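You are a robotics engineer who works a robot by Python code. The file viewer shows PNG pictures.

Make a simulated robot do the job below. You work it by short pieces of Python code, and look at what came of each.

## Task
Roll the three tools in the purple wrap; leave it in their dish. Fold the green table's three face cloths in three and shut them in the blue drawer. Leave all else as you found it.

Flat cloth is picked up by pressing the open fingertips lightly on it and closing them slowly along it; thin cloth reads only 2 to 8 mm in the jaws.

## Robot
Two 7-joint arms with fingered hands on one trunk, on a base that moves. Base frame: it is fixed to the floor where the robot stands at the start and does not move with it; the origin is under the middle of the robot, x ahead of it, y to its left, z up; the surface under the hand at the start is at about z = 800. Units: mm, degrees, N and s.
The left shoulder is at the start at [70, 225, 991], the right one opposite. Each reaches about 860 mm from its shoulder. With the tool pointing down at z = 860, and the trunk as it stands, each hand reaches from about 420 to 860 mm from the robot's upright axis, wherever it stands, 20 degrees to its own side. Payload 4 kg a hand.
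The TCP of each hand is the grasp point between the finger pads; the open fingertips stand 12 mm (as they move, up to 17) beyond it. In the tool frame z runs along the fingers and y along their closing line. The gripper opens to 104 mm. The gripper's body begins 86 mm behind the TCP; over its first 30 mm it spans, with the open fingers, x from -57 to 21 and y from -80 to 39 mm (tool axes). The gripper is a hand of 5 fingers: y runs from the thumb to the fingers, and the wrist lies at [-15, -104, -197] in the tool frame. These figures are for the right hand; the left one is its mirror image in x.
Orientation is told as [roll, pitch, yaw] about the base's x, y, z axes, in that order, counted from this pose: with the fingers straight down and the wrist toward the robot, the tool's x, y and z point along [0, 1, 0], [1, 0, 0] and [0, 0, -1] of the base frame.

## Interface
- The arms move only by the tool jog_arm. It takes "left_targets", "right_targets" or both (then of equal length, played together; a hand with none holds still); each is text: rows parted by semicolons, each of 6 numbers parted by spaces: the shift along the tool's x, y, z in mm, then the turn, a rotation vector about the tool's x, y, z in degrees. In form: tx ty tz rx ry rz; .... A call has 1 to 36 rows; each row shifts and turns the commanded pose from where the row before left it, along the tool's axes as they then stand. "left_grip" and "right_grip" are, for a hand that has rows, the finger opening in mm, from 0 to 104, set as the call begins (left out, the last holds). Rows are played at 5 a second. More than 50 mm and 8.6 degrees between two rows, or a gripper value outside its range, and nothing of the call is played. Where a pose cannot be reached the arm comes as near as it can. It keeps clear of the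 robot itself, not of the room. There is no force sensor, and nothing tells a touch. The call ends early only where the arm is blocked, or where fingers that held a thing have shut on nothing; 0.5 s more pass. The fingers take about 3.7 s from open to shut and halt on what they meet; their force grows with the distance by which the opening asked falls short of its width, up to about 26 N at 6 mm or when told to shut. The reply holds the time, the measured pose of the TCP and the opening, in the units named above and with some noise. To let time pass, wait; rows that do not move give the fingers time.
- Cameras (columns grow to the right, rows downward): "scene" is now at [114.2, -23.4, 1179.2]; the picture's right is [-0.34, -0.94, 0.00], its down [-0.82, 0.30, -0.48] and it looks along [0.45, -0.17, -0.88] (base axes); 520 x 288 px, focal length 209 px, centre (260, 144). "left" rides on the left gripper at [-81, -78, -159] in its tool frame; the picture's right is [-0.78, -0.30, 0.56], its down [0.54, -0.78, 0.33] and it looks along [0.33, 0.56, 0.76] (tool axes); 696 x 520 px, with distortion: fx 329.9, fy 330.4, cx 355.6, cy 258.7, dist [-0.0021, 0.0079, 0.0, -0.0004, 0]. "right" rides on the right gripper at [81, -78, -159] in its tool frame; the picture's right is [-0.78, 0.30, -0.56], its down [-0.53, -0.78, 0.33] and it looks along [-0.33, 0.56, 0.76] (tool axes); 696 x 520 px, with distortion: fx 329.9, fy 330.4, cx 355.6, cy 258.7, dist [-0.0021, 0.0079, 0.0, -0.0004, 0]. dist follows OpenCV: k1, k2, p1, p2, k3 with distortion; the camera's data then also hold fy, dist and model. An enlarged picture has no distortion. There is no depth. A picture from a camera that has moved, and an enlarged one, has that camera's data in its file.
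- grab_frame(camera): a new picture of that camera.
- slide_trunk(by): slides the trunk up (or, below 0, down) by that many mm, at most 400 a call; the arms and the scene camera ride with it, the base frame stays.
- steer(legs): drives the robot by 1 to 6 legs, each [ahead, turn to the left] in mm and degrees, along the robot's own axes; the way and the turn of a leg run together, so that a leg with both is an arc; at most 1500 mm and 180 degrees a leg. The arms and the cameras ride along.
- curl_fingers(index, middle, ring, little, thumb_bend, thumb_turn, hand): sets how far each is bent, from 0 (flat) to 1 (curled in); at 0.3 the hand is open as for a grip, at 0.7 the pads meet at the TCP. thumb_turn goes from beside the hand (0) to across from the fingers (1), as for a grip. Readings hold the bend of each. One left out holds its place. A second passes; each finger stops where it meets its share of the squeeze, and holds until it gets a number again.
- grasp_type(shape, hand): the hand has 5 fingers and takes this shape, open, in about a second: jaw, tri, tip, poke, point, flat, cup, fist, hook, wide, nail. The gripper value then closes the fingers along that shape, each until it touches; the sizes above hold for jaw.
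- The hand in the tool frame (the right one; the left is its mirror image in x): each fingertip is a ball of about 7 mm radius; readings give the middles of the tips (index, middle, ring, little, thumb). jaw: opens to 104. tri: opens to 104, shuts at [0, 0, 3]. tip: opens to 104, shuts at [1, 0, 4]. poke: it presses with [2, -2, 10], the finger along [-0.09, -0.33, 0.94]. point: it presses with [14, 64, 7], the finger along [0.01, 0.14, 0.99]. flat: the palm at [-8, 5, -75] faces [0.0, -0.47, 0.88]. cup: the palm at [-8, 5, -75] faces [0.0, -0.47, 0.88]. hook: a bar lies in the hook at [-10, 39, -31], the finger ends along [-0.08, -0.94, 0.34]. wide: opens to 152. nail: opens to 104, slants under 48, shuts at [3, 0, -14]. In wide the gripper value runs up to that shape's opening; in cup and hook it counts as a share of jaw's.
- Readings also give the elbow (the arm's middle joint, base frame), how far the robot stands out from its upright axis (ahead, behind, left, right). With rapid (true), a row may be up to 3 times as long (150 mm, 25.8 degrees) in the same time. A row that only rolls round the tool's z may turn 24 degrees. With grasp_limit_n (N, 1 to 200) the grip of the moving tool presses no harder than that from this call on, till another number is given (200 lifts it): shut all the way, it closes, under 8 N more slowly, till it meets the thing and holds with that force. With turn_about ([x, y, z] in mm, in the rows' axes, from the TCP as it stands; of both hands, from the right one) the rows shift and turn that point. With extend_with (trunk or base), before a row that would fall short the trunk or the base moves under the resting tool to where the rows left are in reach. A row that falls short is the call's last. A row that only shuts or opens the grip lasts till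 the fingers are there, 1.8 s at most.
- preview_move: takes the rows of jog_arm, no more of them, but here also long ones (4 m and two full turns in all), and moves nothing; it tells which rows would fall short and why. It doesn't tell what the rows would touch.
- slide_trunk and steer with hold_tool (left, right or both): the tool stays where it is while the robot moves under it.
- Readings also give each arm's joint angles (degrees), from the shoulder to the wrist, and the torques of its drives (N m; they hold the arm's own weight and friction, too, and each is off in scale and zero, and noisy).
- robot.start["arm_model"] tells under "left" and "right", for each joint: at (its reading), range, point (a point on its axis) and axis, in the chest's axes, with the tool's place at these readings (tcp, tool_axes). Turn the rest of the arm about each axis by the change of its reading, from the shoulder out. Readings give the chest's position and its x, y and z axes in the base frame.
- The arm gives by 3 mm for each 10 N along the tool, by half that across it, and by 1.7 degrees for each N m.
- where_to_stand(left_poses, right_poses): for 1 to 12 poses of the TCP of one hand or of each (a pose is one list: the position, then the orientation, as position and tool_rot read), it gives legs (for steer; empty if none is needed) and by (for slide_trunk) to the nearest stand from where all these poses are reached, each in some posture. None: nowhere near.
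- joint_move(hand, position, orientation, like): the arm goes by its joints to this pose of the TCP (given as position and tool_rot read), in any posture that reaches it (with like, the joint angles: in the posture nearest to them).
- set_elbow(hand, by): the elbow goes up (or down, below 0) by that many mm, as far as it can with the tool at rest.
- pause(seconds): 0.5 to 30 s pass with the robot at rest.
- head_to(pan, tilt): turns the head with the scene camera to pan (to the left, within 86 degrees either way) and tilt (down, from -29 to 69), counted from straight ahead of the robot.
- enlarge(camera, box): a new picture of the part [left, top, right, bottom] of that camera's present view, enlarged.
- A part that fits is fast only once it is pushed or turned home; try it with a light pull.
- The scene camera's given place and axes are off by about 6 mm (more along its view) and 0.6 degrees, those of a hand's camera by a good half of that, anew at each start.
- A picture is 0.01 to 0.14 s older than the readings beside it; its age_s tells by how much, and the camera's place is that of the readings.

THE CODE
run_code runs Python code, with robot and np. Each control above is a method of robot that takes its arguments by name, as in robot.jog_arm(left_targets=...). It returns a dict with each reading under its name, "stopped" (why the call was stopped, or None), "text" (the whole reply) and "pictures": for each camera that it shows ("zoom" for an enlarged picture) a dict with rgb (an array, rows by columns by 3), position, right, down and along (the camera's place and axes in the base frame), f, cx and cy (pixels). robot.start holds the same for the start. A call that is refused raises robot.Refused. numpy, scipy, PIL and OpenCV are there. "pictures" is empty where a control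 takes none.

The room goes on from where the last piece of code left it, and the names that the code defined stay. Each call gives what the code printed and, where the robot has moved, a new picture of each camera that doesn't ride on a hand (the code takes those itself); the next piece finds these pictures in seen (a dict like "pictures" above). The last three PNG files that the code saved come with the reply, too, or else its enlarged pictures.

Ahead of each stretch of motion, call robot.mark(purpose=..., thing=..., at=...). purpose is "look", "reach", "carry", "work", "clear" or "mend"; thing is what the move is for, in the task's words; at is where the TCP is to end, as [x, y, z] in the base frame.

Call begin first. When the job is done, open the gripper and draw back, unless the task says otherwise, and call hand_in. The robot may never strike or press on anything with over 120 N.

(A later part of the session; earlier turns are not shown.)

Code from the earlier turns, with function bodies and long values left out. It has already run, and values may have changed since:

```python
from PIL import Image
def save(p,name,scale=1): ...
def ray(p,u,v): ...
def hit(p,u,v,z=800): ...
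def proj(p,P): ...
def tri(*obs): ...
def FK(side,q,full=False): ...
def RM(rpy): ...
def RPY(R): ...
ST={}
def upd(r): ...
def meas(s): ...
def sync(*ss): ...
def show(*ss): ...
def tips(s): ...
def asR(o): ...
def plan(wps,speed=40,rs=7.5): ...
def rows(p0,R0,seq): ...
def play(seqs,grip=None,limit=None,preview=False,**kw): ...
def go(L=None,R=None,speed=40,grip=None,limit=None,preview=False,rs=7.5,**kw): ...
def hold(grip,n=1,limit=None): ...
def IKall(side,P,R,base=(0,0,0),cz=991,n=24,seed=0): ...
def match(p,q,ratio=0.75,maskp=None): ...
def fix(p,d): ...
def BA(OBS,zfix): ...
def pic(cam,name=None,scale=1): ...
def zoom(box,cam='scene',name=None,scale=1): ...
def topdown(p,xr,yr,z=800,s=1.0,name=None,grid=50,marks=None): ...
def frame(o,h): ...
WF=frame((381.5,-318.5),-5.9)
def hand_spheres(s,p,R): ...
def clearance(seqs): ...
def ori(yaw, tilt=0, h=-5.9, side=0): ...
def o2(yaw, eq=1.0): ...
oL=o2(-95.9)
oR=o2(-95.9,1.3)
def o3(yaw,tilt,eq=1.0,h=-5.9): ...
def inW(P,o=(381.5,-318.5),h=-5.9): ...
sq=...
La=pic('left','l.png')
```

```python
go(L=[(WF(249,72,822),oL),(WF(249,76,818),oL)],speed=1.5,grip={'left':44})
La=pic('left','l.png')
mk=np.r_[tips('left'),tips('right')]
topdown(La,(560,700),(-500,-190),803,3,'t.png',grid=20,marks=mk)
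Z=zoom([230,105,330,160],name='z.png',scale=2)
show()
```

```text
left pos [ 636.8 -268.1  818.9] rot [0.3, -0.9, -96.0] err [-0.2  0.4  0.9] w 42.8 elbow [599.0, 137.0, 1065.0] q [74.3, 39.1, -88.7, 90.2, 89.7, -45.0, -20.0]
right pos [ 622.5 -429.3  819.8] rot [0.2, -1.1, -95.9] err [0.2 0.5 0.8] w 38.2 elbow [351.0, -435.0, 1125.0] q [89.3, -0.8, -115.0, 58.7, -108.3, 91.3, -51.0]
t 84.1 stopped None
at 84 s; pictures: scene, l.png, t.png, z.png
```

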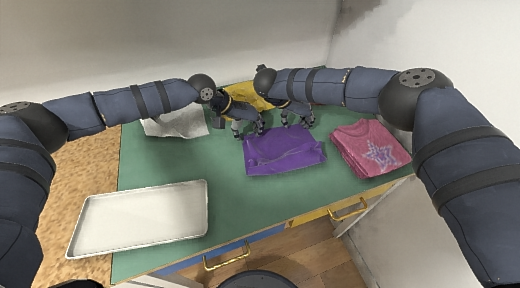

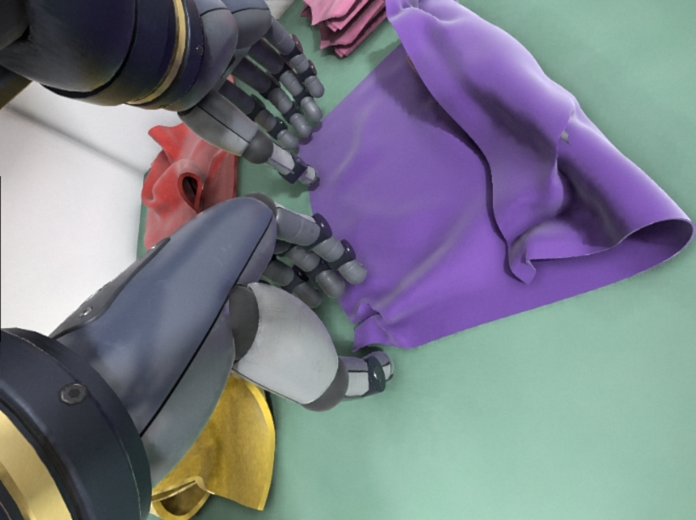

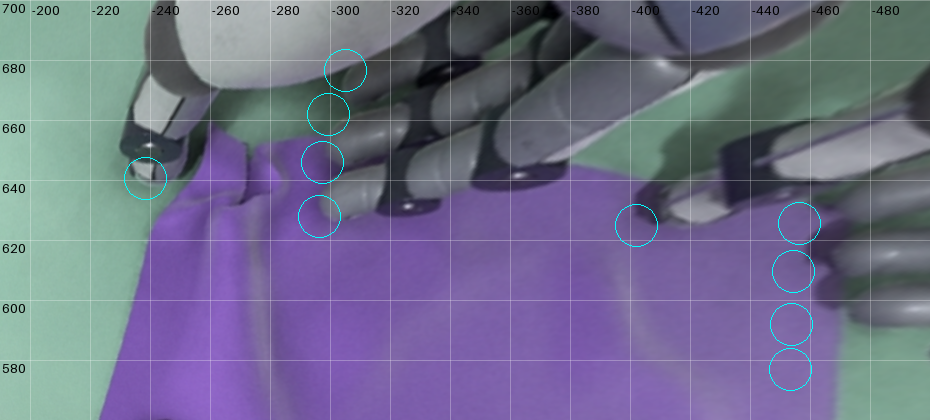

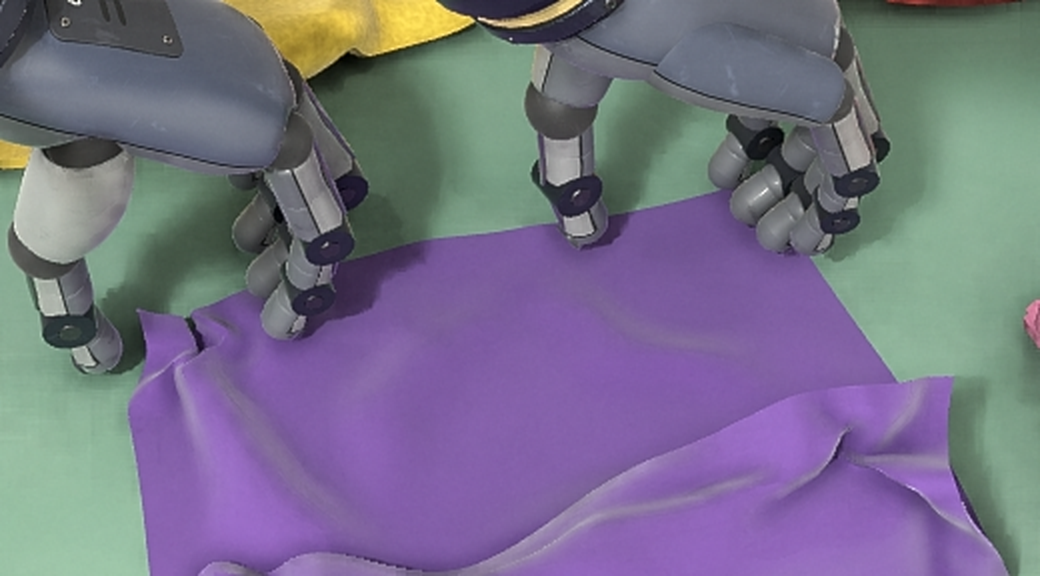

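```python
go(L=[(WF(246,70,811.0),oL)],R=[(WF(251,-86,810.8),oR)],speed=3)
show()
sq={'left':[(WF(246,70,811),oL)]*3,'right':[(WF(251,-86,810.8),oR)]*3}
play(sq,grip={'left':24,'right':20},limit=7)
show(); print(ST['left_fingertips'],ST['right_fingertips'])
La=pic('left'); Ra=pic('right')
Zb=zoom([310,270,430,370],'left','zb.png')
Zc=zoom([280,235,420,385],'right','zc.png')
Z=zoom([230,105,330,160],name='z.png',scale=2)
```

```text
left pos [ 632.8 -273.6  812.9] rot [0.3, -0.9, -96.0] err [-0.6  0.6  1.9] w 43.7 elbow [598.0, 132.0, 1062.0] q [73.7, 38.0, -89.0, 89.7, 88.6, -44.4, -19.2]
right pos [ 622.4 -429.6  813.3] rot [0.3, -1.1, -95.9] err [0.1 0.2 2.5] w 38.3 elbow [352.0, -434.0, 1121.0] q [88.5, -1.0, -115.3, 58.0, -108.6, 90.7, -51.0]
t 85.2 stopped None
left pos [ 632.4 -273.8  811.8] rot [0.3, -0.9, -96.0] err [-1.   0.4  0.8] w 21.1 elbow [598.0, 132.0, 1061.0] q [73.6, 38.0, -89.0, 89.7, 88.6, -44.3, -19.2]
right pos [ 622.2 -430.1  813. ] rot [0.2, -1.1, -95.9] err [-0.1 -0.3  2.2] w 19.1 elbow [351.0, -434.0, 1121.0] q [88.5, -0.9, -115.3, 58.1, -108.6, 90.6, -51.0]
t 86.9 stopped None
[[-5.6, 15.6, 3.3], [11.4, 14.6, 3.4], [27.8, 11.7, -0.4], [42.4, 14.1, -12.5], [0.3, -14.4, 2.3]] [[5.5, 18.3, 4.1], [-11.1, 16.5, 4.4], [-28.4, 17.2, 0.9], [-42.9, 19.5, -11.8], [0.6, -16.6, 2.8]]
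at 87 s; pictures: scene, zb.png, zc.png, z.png
```

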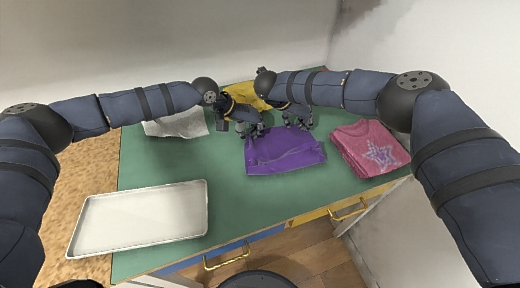

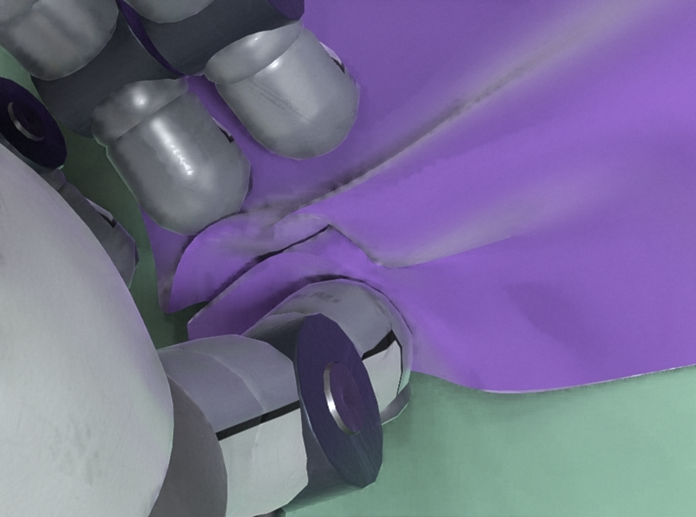

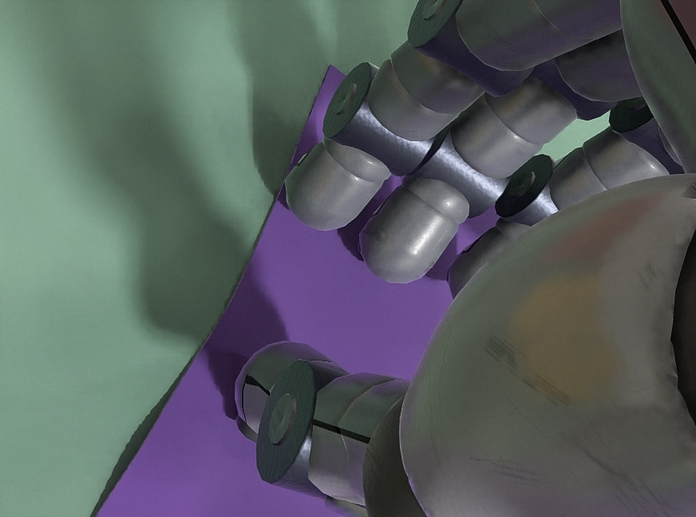

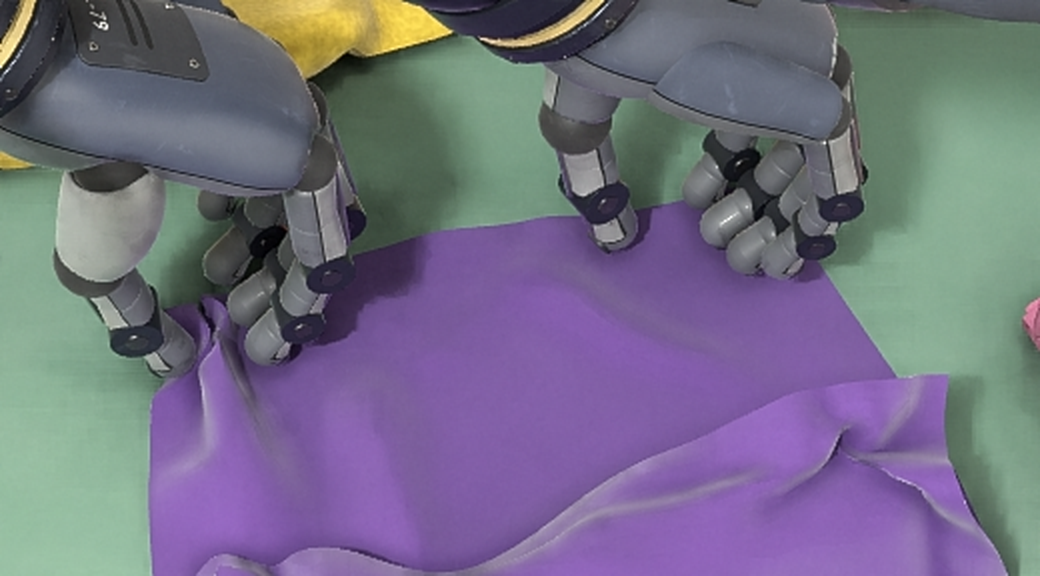

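```python
oR2=o2(-95.9,2.2)
sq={'left':[(WF(246,70,811),oL)]*8,'right':[(WF(250,-86,815),oR2),(WF(249,-85,817),oR2),(WF(248,-84,817),oR2),(WF(248,-83,817),oR2),(WF(247,-82,817),oR2),(WF(247,-82,817),oR2),(WF(247,-82,817),oR2),(WF(247,-82,817),oR2)]}
sq0={k:v[:1] for k,v in sq.items()}; play(sq0)
play({k:v[1:] for k,v in sq.items()},grip={'left':0,'right':50},limit=14)
go(R=[(WF(247,-82,808.6),oR2)],speed=3)
show(); print(ST['left_fingertips'],ST['right_fingertips']); print(tips('right'))
La=pic('left'); Ra=pic('right')
Zb=zoom([310,270,430,370],'left','zb.png')
Zc=zoom([270,225,430,405],'right','zc.png')
```

```text
left pos [ 632.3 -273.3  812.4] rot [0.3, -0.9, -96.0] err [-1.1  0.9  1.4] w 5.0 elbow [598.0, 132.0, 1061.0] q [73.6, 38.0, -89.0, 89.7, 88.6, -44.3, -19.3]
right pos [ 619.2 -425.4  813.4] rot [0.1, -1.8, -95.9] err [0.4 0.1 4.8] w 49.0 elbow [352.0, -433.0, 1121.0] q [88.6, -1.3, -115.6, 58.9, -108.7, 91.4, -50.0]
t 90.6 stopped None
[[-6.4, 11.3, 4.5], [10.9, 4.7, 2.2], [28.2, 4.3, -0.5], [42.1, 5.9, -12.2], [-1.7, -1.6, -0.1]] [[6.3, 31.4, 3.8], [-10.6, 31.9, 3.7], [-27.8, 31.8, 0.4], [-42.2, 33.8, -12.1], [-1.1, -32.9, 3.4]]
[[ 622.2 -457.4  810.6]
 [ 605.4 -456.1  810.7]
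 [ 588.3 -454.2  814. ]
 [ 573.8 -454.3  826.5]
 [ 621.5 -392.7  809. ]]
at 91 s; pictures: scene, zb.png, zc.png
```

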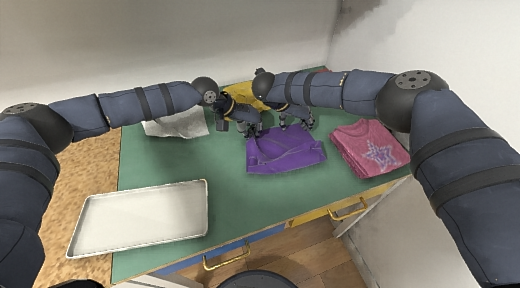

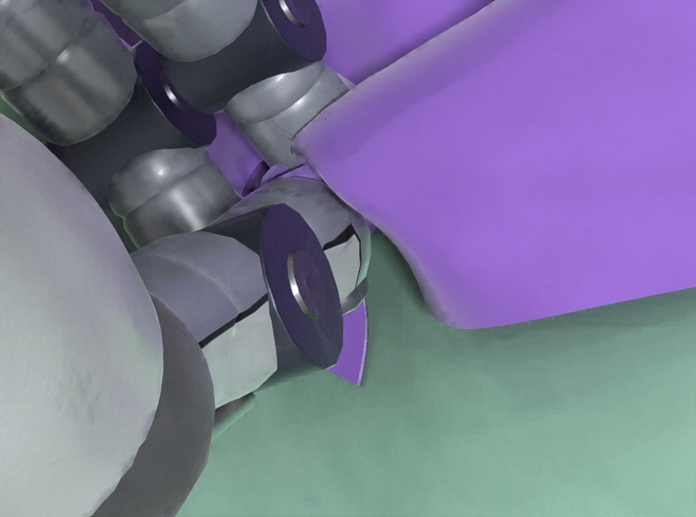

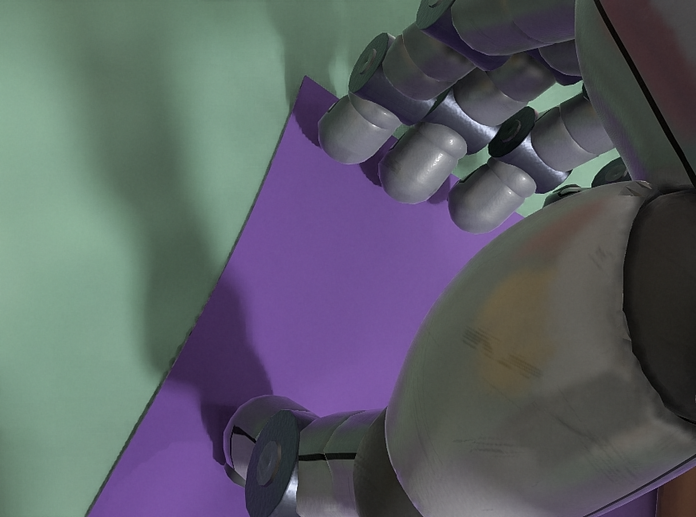

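```python
oR2=o2(-95.9,0.5)
go(R=[(WF(247,-82,809),oR2)],speed=3)
show('right'); print(tips('right'))
hold({'right':30},1,limit=14)
show('right'); print(tips('right'))
Zc=zoom([270,225,430,405],'right','zc.png')
Z=zoom([230,105,330,160],name='z.png',scale=2)
```

```text
right pos [ 618.5 -425.7  812.5] rot [0.1, -0.4, -95.9] err [-0.3 -0.2  3.5] w 49.9 elbow [350.0, -437.0, 1121.0] q [88.7, -0.4, -115.0, 59.5, -108.2, 90.8, -50.3]
t 91.2 stopped None
[[ 621.5 -457.6  808.9]
 [ 604.7 -456.4  809. ]
 [ 587.6 -454.5  812.3]
 [ 573.  -454.9  824.8]
 [ 622.2 -392.8  809.1]]
STOPPED stopped in row 1 (right hand): the held thing left the tool; the commanded pose is now the measured one
right pos [ 618.5 -425.5  813.1] rot [0.0, -0.6, -95.8] err [0. 0. 0.] w 31.0 elbow [350.0, -436.0, 1122.0] q [88.7, -0.5, -115.1, 59.5, -108.2, 91.0, -50.3]
t 93.4 stopped stopped in row 1 (right hand): the held thing left the tool; the commanded pose is now the measured one
[[ 621.5 -452.2  807.8]
 [ 605.5 -446.5  809.7]
 [ 587.6 -444.9  813.2]
 [ 573.8 -445.2  825.4]
 [ 620.9 -400.3  809.7]]
at 94 s; pictures: scene, zc.png, z.png
```

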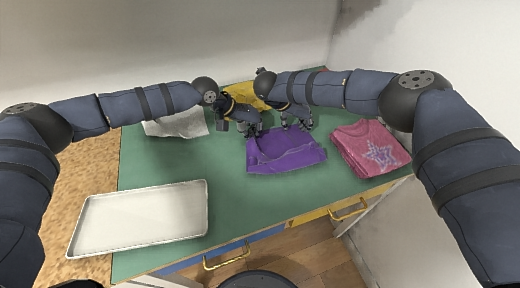

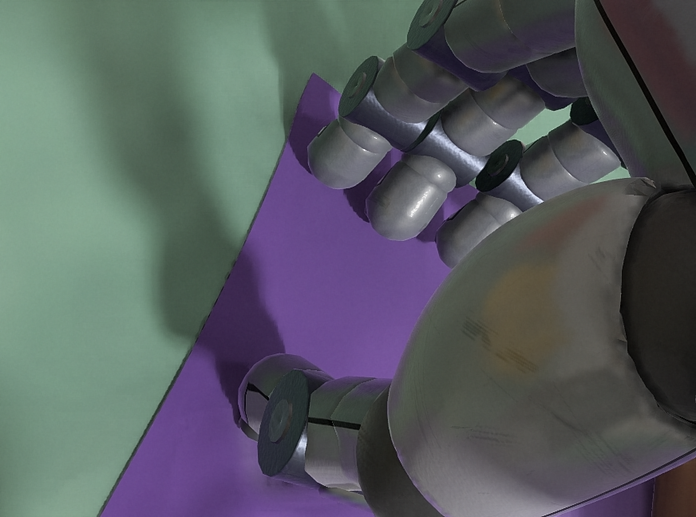

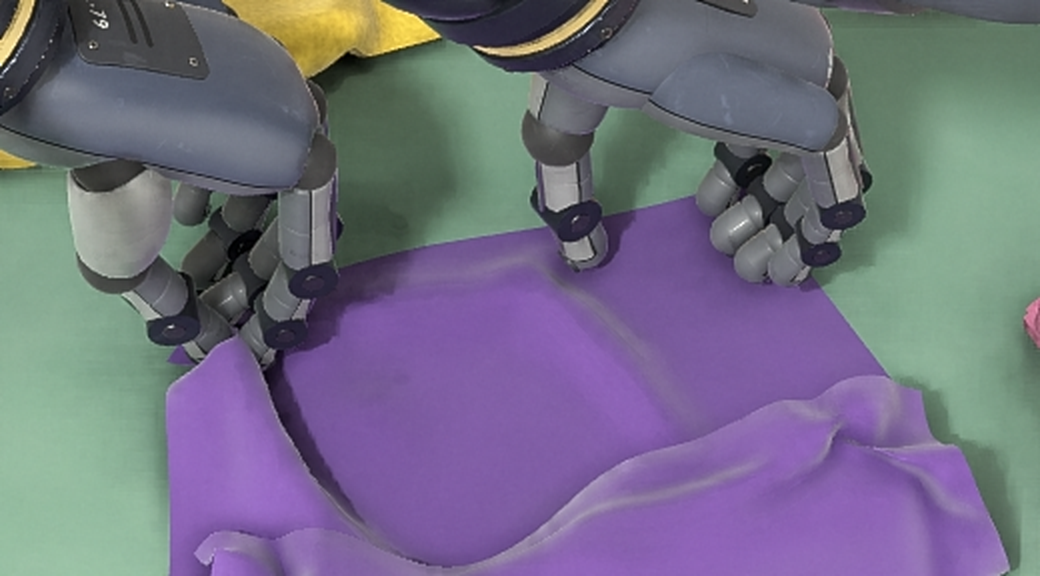

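```python
go(R=[(WF(247,-80,820),oR2),(WF(246,-72,822),oR2),(WF(246,-66,820),oR2)],speed=3,grip={'right':62})
show()
La=pic('left','l.png'); Ra=pic('right','r.png')
mk=np.r_[tips('left'),tips('right')]
Z=zoom([230,105,330,160],name='z.png',scale=2)
topdown(Z,(520,700),(-500,-190),803,3,'t.png',grid=20,marks=mk)
```

```text
left pos [ 632.5 -273.7  812.5] rot [0.2, -0.9, -96.0] err [-0.9  0.5  1.5] w 4.9 elbow [598.0, 132.0, 1061.0] q [73.7, 38.1, -89.0, 89.8, 88.6, -44.4, -19.2]
right pos [ 619.6 -409.5  819. ] rot [0.0, -0.6, -95.9] err [ 0.2 -0.1 -1. ] w 60.3 elbow [353.0, -431.0, 1121.0] q [88.4, -1.6, -113.0, 59.9, -109.1, 93.2, -49.5]
t 96.0 stopped None
at 96 s; pictures: scene, r.png, z.png, t.png
```

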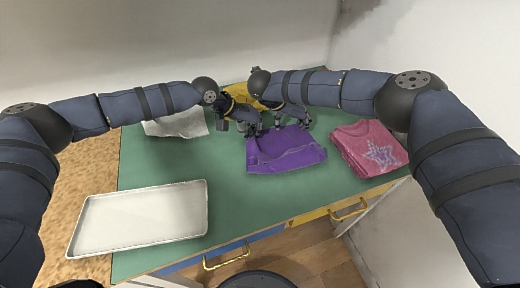

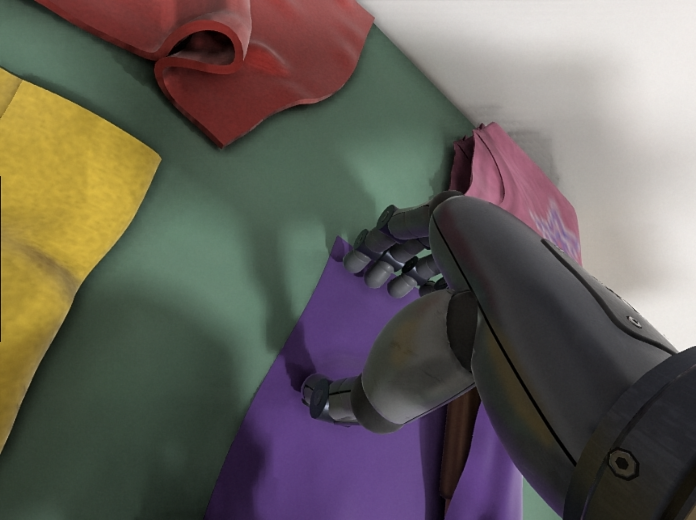

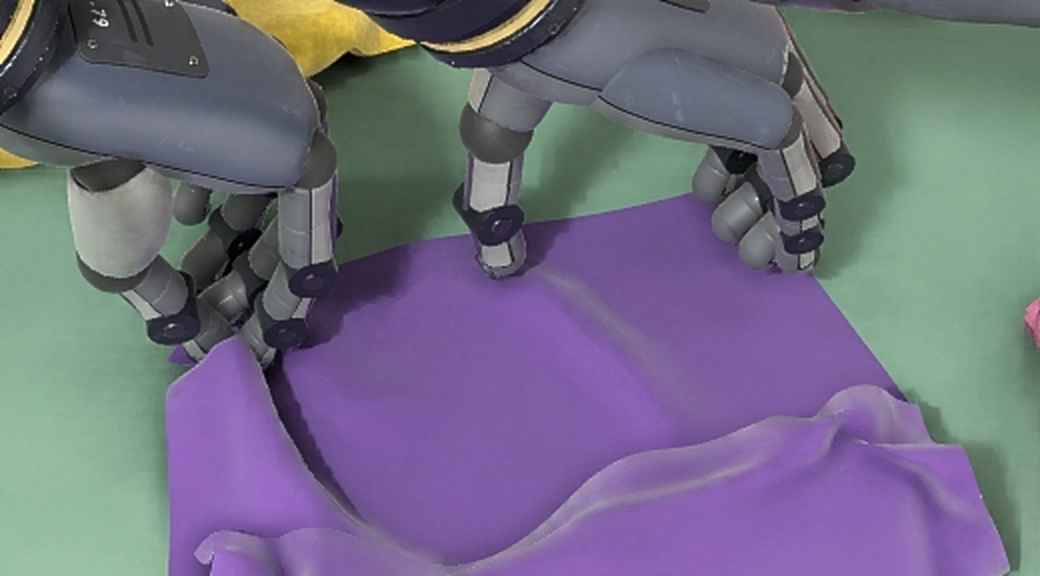

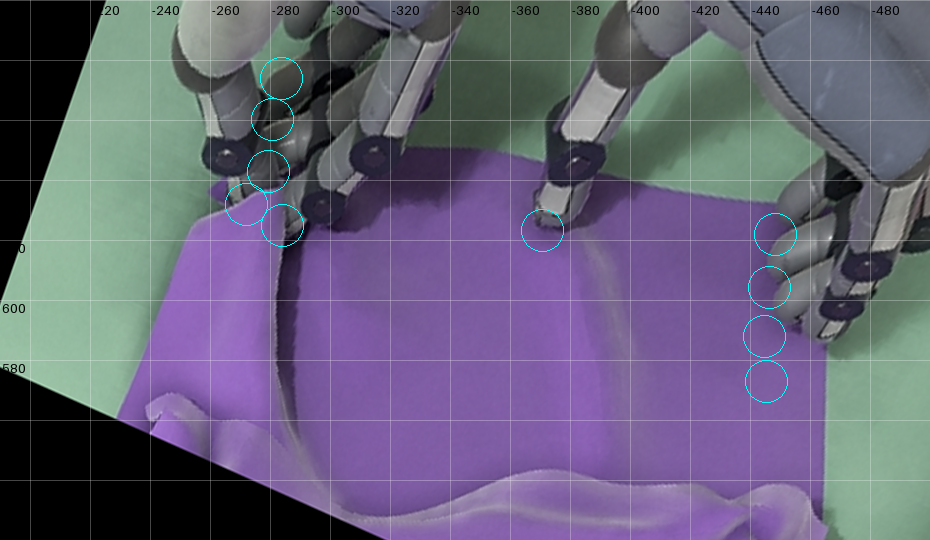

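```python
go(R=[(WF(244,-66,810.6),oR2)],speed=3)
show('right'); print(tips('right'))
play({'right':[(WF(244,-66,810.6),oR2)]*12},grip={'right':0},limit=14)
show('right'); print(ST['right_fingertips'])
Zc=zoom([270,225,430,405],'right','zc.png')
Z=zoom([230,105,330,160],name='z.png',scale=2)
```

```text
right pos [ 618.  -409.5  811.9] rot [0.1, -0.6, -95.9] err [ 0.6 -0.3  1.3] w 60.5 elbow [353.0, -431.0, 1117.0] q [87.7, -1.5, -113.3, 59.9, -109.5, 92.7, -49.0]
t 97.4 stopped None
[[ 620.1 -448.4  808.3]
 [ 602.6 -446.6  807.8]
 [ 586.2 -444.9  812.2]
 [ 571.2 -445.4  824.4]
 [ 623.3 -371.4  808.7]]
right pos [ 618.5 -407.   811.9] rot [0.1, -0.3, -95.8] err [1.1 2.2 1.3] w 0.0 elbow [353.0, -430.0, 1116.0] q [87.7, -1.7, -113.2, 59.8, -109.4, 92.6, -49.1]
t 102.7 stopped None
[[3.2, -1.1, 1.8], [-9.7, -3.4, 3.2], [-27.9, -0.3, 0.4], [-42.9, 0.6, -10.3], [-1.2, -15.5, 2.1]]
at 103 s; pictures: scene, zc.png, z.png
```

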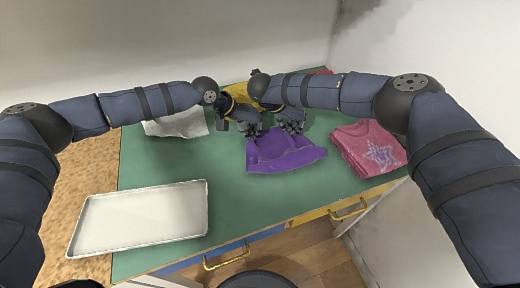

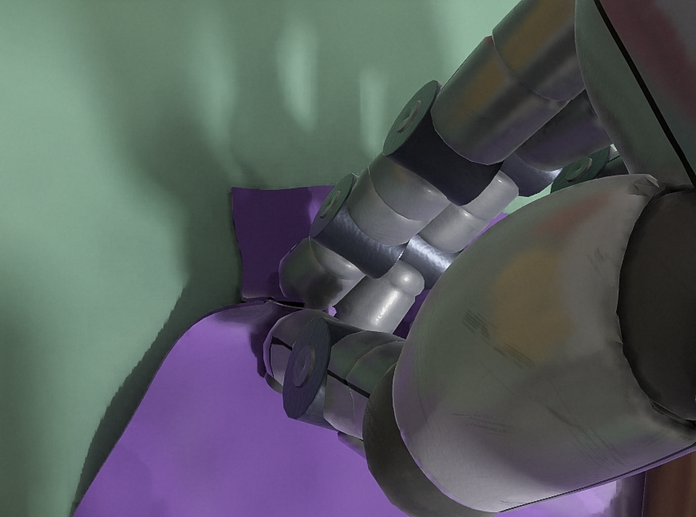

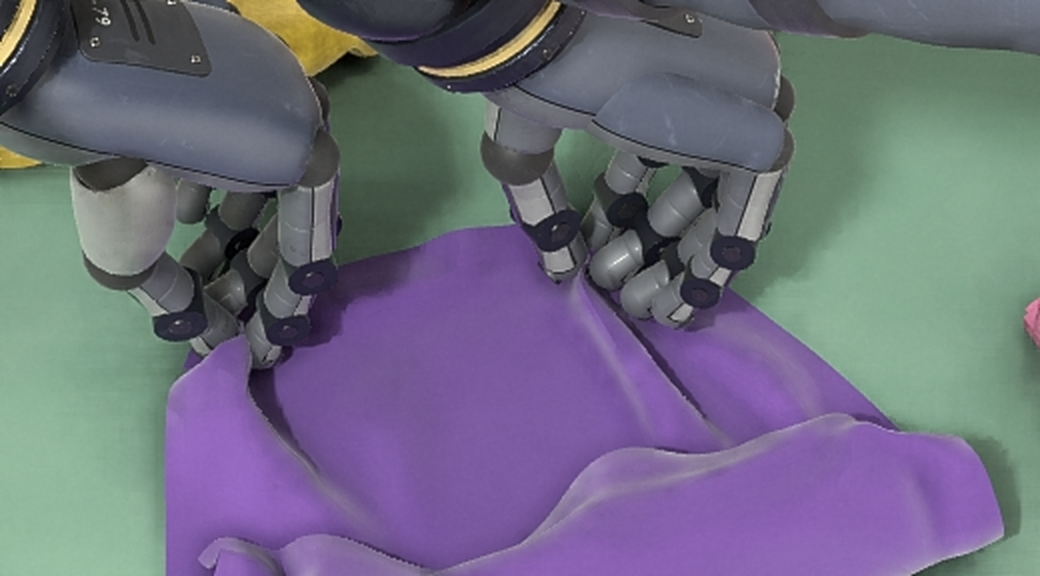

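```python
robot.mark(purpose='work',thing='purple wrap, far edge round the tools',at=list(WF(58,70,828)))
go(L=[(WF(243,70,824),oL),(WF(235,71,843),o3(-95.9,-3))],R=[(WF(241,-66,824),oR2),(WF(234,-67,843),o3(-95.9,-3,0.5))],speed=7)
show(); print(ST['left_fingertips'],ST['right_fingertips'])
La=pic('left','l.png'); Ra=pic('right','r.png')
Z=zoom([215,100,355,195],name='z.png',scale=2)
```

```text
left pos [ 620.9 -272.9  844.4] rot [3.2, -1.2, -96.2] err [-1.7 -0.9  1.4] w 2.2 elbow [601.0, 141.0, 1077.0] q [76.7, 40.0, -88.8, 96.6, 83.4, -45.8, -12.2]
right pos [ 607.6 -406.7  841.2] rot [3.1, -0.3, -96.0] err [ 0.2  2.5 -1.8] w 0.0 elbow [343.0, -452.0, 1139.0] q [91.6, 2.6, -112.0, 69.8, -109.5, 94.2, -43.5]
t 104.2 stopped None
[[-6.0, 11.8, 5.6], [11.5, 3.3, 2.1], [28.1, 3.5, 0.4], [42.7, 5.2, -11.8], [-0.9, 0.1, 0.7]] [[3.2, -1.1, 1.8], [-9.7, -3.4, 3.2], [-27.9, -0.3, 0.4], [-42.9, 0.6, -10.3], [-1.1, -14.8, 2.7]]
at 104 s; pictures: scene, l.png, r.png, z.png
```

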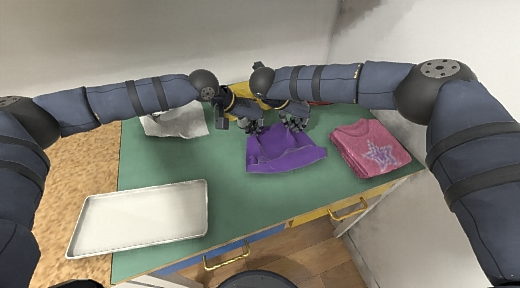

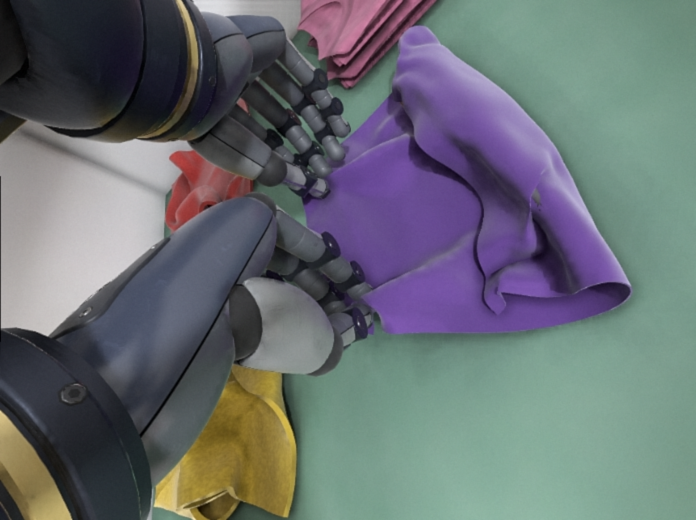

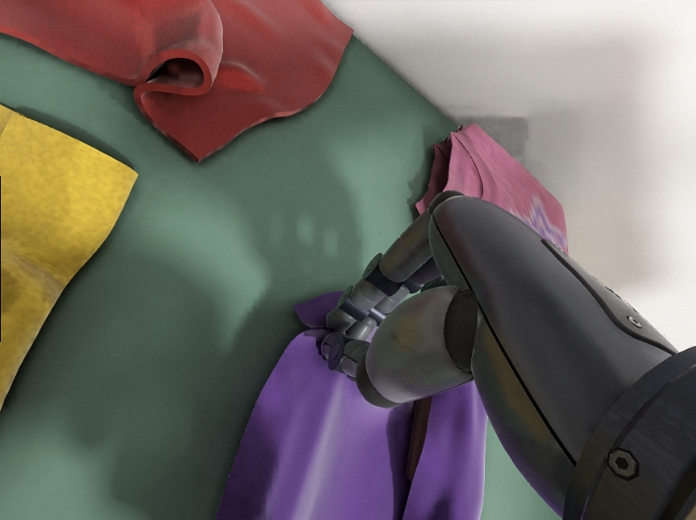

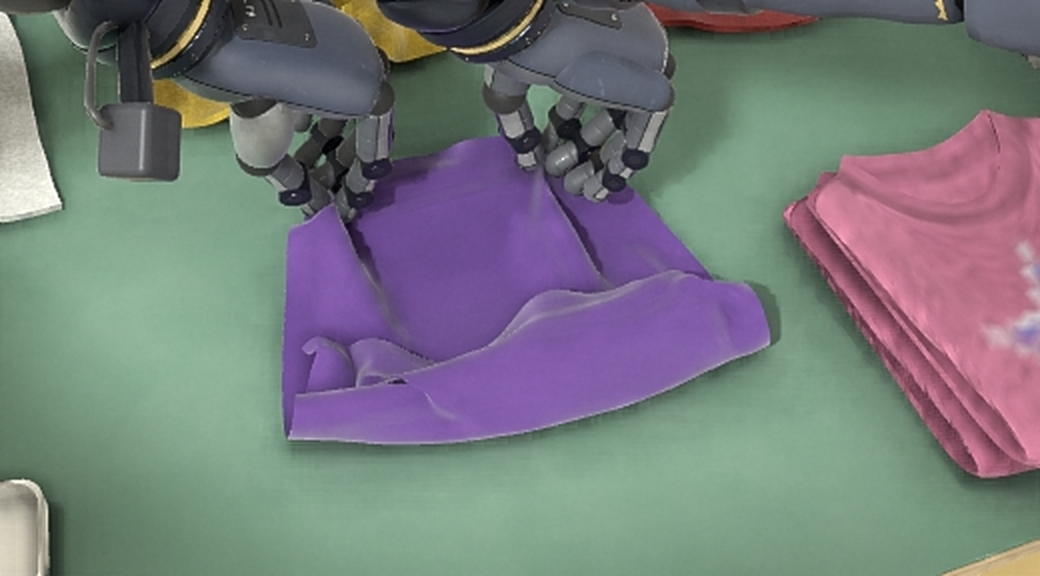

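```python
a2=[(218,864,-6),(182,892,-11),(128,905,-18),(92,897,-24),(68,874,-28)]
Lq=[(WF(u,69,z),o3(-95.9,t)) for u,z,t in a2]; Rq=[(WF(u+2,-63,z),o3(-95.9,t,0.5)) for u,z,t in a2]
go(L=Lq,R=Rq,speed=14)
show()
La=pic('left','l.png'); Ra=pic('right','r.png')
Z=zoom([215,100,355,205],name='z.png',scale=2)
```

```text
left pos [ 454.4 -257.   874.4] rot [28.1, -0.9, -96.5] err [-1.8 -0.1  0.4] w 2.2 elbow [601.0, 84.0, 1066.0] q [76.5, 29.9, -97.2, 136.1, 27.0, -76.5, 37.2]
right pos [ 445.  -388.5  872.7] rot [28.0, -0.5, -96.0] err [ 0.3 -0.1 -1.3] w 0.0 elbow [270.0, -538.0, 1178.0] q [99.2, 21.8, -120.0, 128.8, -127.4, 101.4, 6.3]
t 107.6 stopped None
at 108 s; pictures: scene, l.png, r.png, z.png
```

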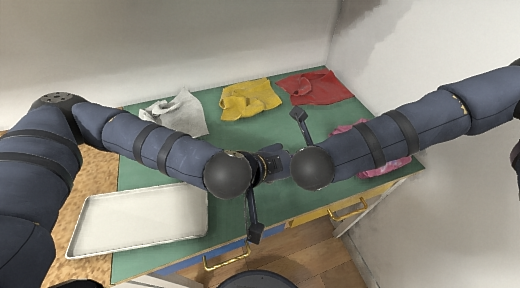

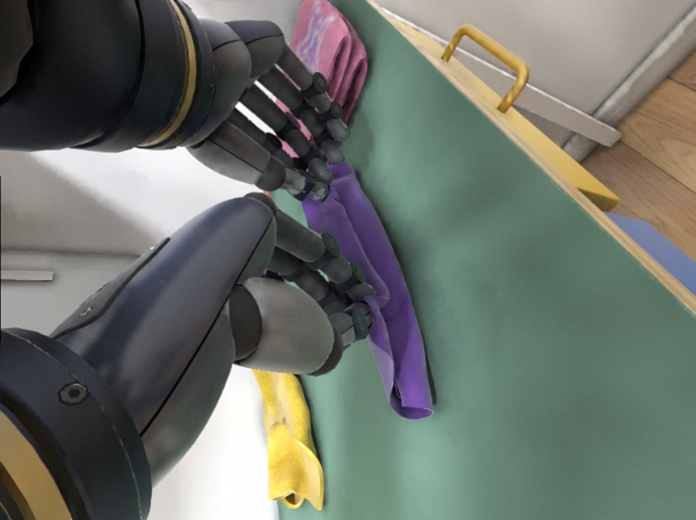

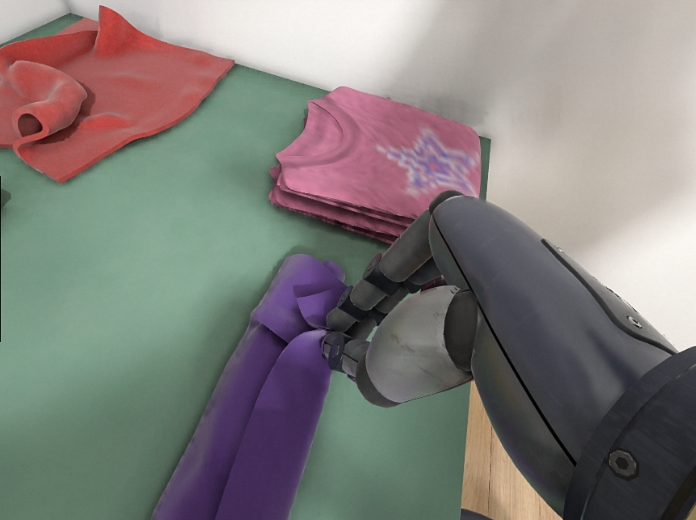

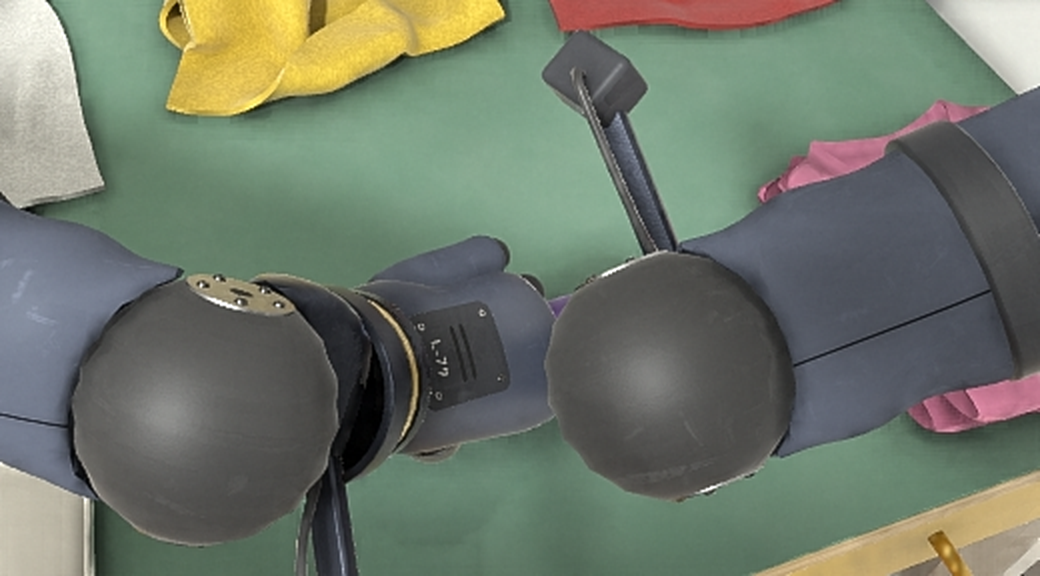

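```python
a3=[(58,848,-28),(59,828,-26)]
go(L=[(WF(u,69,z),o3(-95.9,t)) for u,z,t in a3],R=[(WF(u+2,-63,z+1),o3(-95.9,t,0.5)) for u,z,t in a3],speed=9)
show()
La=pic('left','l0.png'); Ra=pic('right','r0.png')
```

```text
left pos [ 446.3 -255.5  828.4] rot [26.3, -0.9, -96.4] err [-1.   0.4  0.4] w 2.2 elbow [592.0, 89.0, 1035.0] q [70.4, 29.9, -100.9, 133.1, 19.9, -73.2, 38.2]
right pos [ 436.3 -387.5  827.8] rot [26.1, -0.3, -95.9] err [ 0.6 -0.1 -1.2] w 0.0 elbow [277.0, -535.0, 1149.0] q [94.1, 20.6, -123.8, 126.3, -131.4, 99.7, 7.9]
t 109.2 stopped None
at 109 s; pictures: scene, l0.png, r0.png
```

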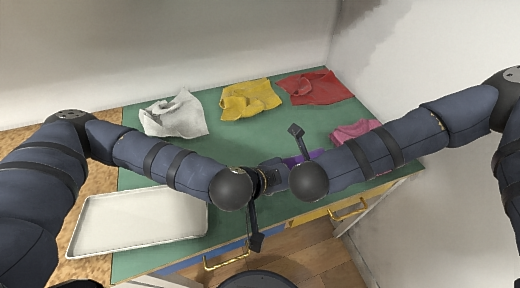

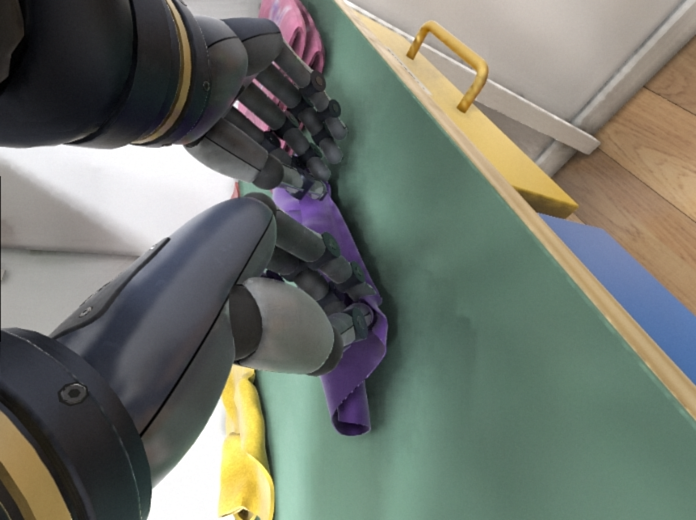

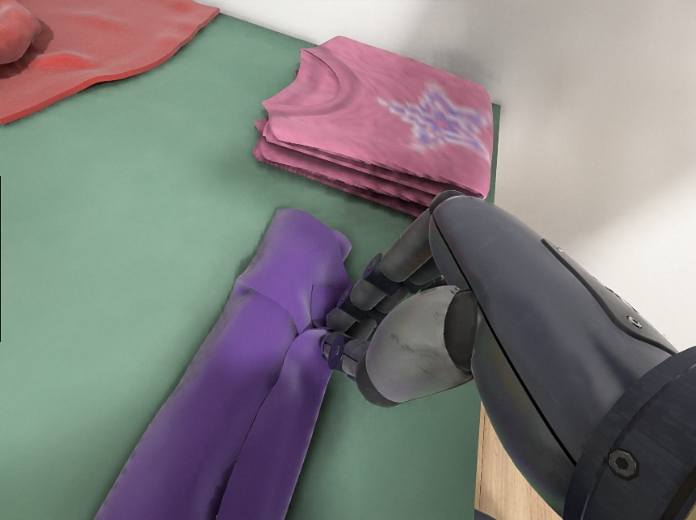

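```python
robot.mark(purpose='clear',thing='purple wrap',at=list(WF(50,100,880)))
sq={'left':[(WF(59-1.5*k,69+3*k,828-k),o3(-95.9,-26)) for k in range(1,6)],'right':[(WF(61-1.5*k,-63-3*k,829-0.6*k),o3(-95.9,-26,0.5)) for k in range(1,6)]}
play(sq,grip={'left':36,'right':36})
go(L=[(WF(36,86,830),o3(-95.9,-22)),(WF(36,110,875),o3(-90,-5))],R=[(WF(38,-80,832),o3(-95.9,-22)),(WF(36,-110,885),o3(-90,-5))],speed=[8,20])
show()
La=pic('left','l.png'); Ra=pic('right','r.png')
Z=zoom([215,110,355,205],name='z.png',scale=2)
```

```text
left pos [ 427.3 -212.3  875.6] rot [5.3, -1.7, -90.2] err [-1.3  0.5  0.6] w 36.5 elbow [596.0, 157.0, 1068.0] q [74.4, 42.5, -91.0, 139.9, 44.9, -64.1, 41.7]
right pos [ 406.7 -432.   883.8] rot [5.1, -1.5, -90.1] err [ 0.7 -0.4 -1.2] w 35.3 elbow [229.0, -561.0, 1212.0] q [106.4, 29.5, -120.1, 125.8, -111.2, 97.5, -21.9]
t 112.7 stopped None
at 113 s; pictures: scene, l.png, r.png, z.png
```

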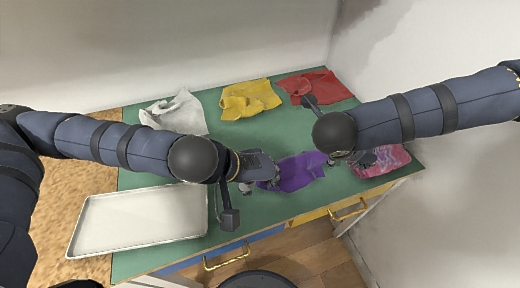

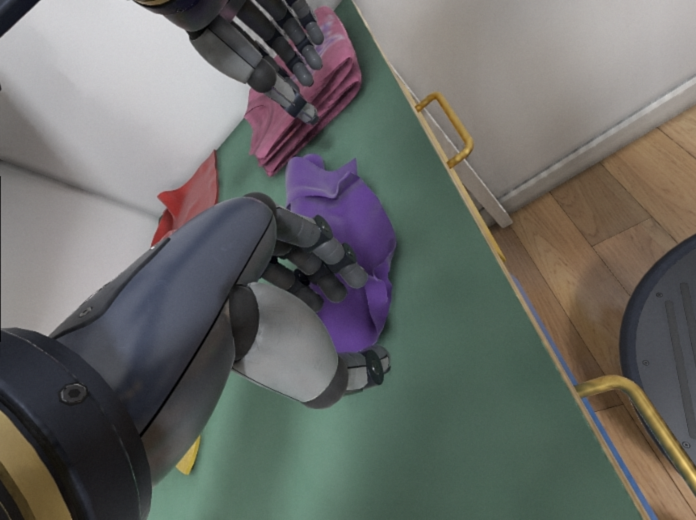

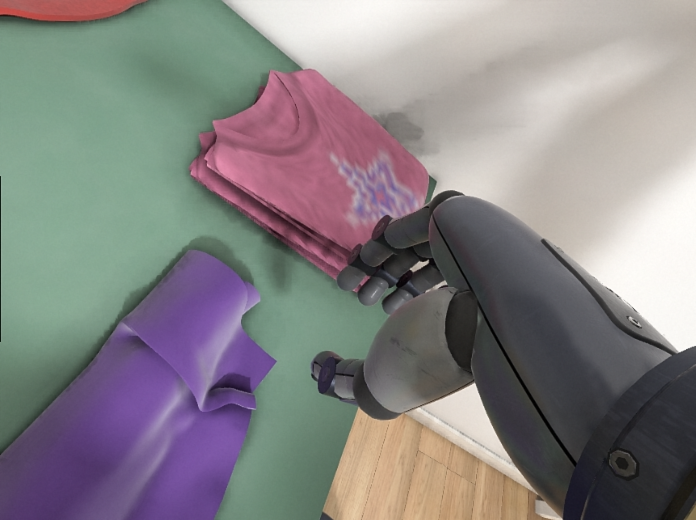

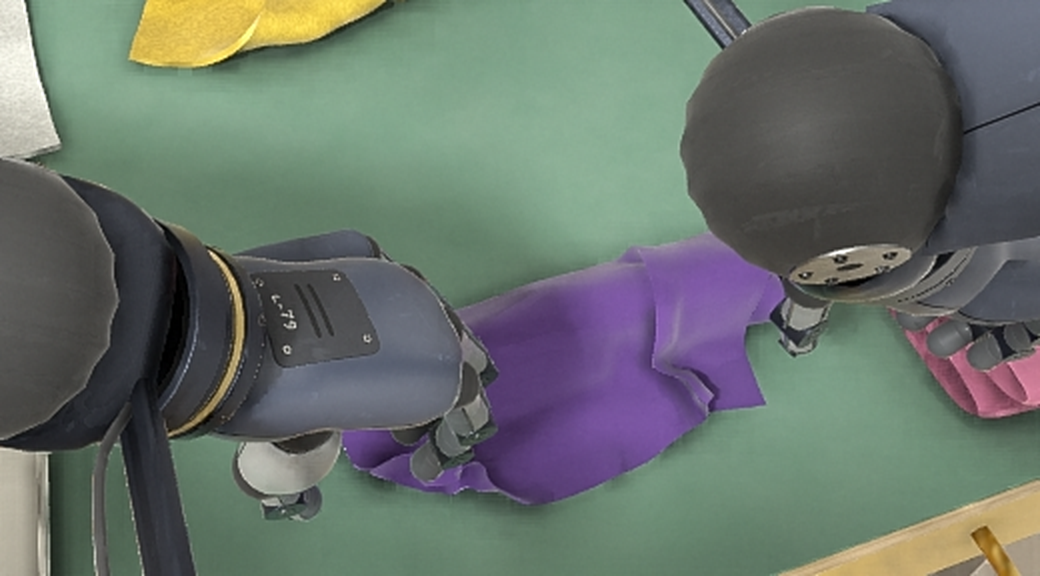

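```python
topdown(Ra,(380,560),(-490,-290),815,4,'t.png',grid=20)
robot.mark(purpose='reach',thing='rolled wrap',at=list(WF(104,-25,817)))
Lq=[(WF(55,100,885),[0,0,-65]),(WF(85,45,885),[0,0,-25]),(WF(100,-20,875),[0,0,-5.9])]
Rq=[([470,-500,935],[0,0,-72]),([540,-535,958],[0,0,-50]),([560,-540,960],[0,0,-40])]
sq=plan({'left':Lq,'right':Rq},40); print(clearance(sq))
play(sq,grip={'left':80})
show()
La=pic('left','l.png'); Ra=pic('right','r.png')
Z=zoom([215,110,355,205],name='z.png',scale=2)
```

```text
[103, 127, 144, 152, 157, 159, 151, 140, 126, 110, 92, 75]
left pos [ 478.3 -347.8  875.6] rot [0.3, -0.3, -5.9] err [-0.6  0.9  0.6] w 78.8 elbow [557.0, -73.0, 1094.0] q [82.9, 1.6, -94.9, 100.9, 50.5, -106.9, 119.9]
right pos [ 560.6 -540.1  958.9] rot [0.0, -0.4, -40.2] err [ 0.6 -0.1 -1.1] w 35.3 elbow [184.0, -580.0, 1230.0] q [111.9, 37.4, -117.7, 95.9, -111.5, 61.5, -103.0]
t 115.8 stopped None
at 116 s; pictures: scene, l.png, r.png, z.png
```

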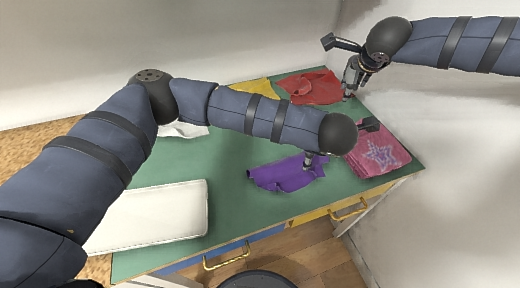

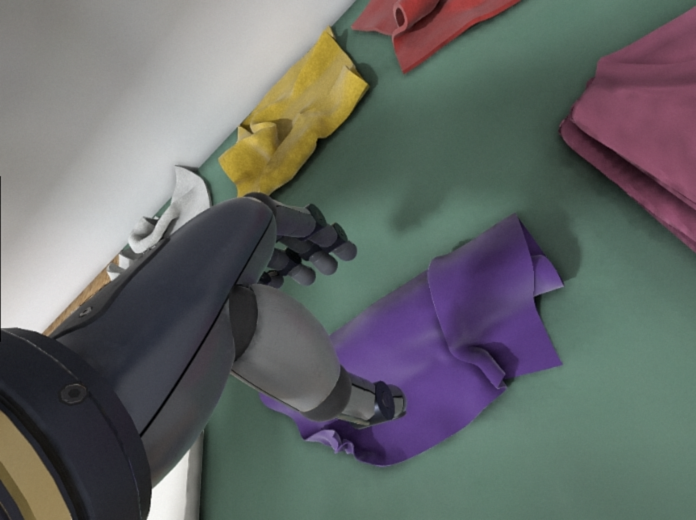

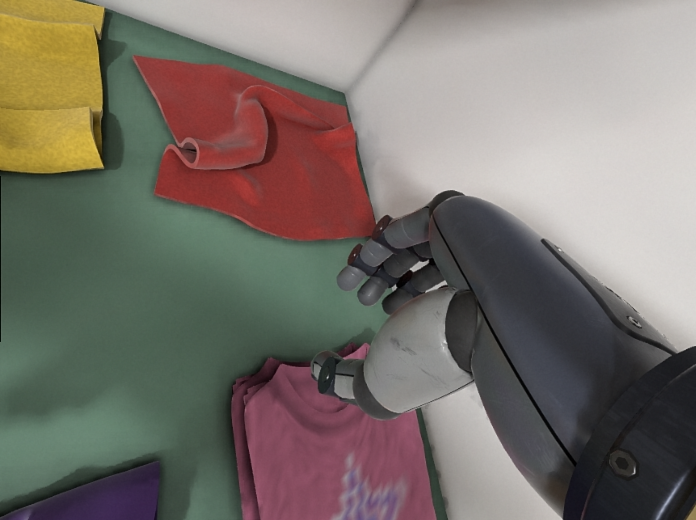

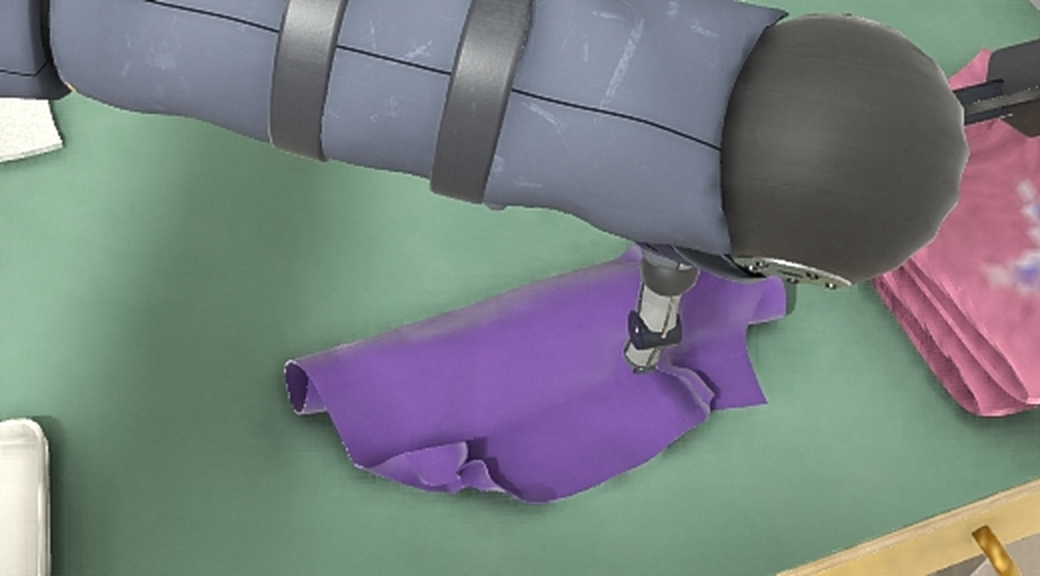

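```python
mk=tips('left')
topdown(La,(380,560),(-490,-190),820,3.4,'t1.png',grid=20,marks=mk)
topdown(Z,(380,560),(-490,-190),820,3.4,'t2.png',grid=20,marks=mk)
print('tail tip',inW(tri((La,385,466),(Z,540/2,503/2))[0]),'tail R corner',inW(tri((La,563,365),(Z,766/2,403/2))[0]))
print('pleat top',inW(tri((La,430,260),(Z,628/2,250/2))[0]))
Image.open('t.png').save('t3.png')
```

```text
tail tip [ 27.1  31.5 811.2] tail R corner [ 42.8 -95.4 800.6]
pleat top [133.6 -61.2 823.1]
at 116 s; pictures: t1.png, t2.png, t3.png
```

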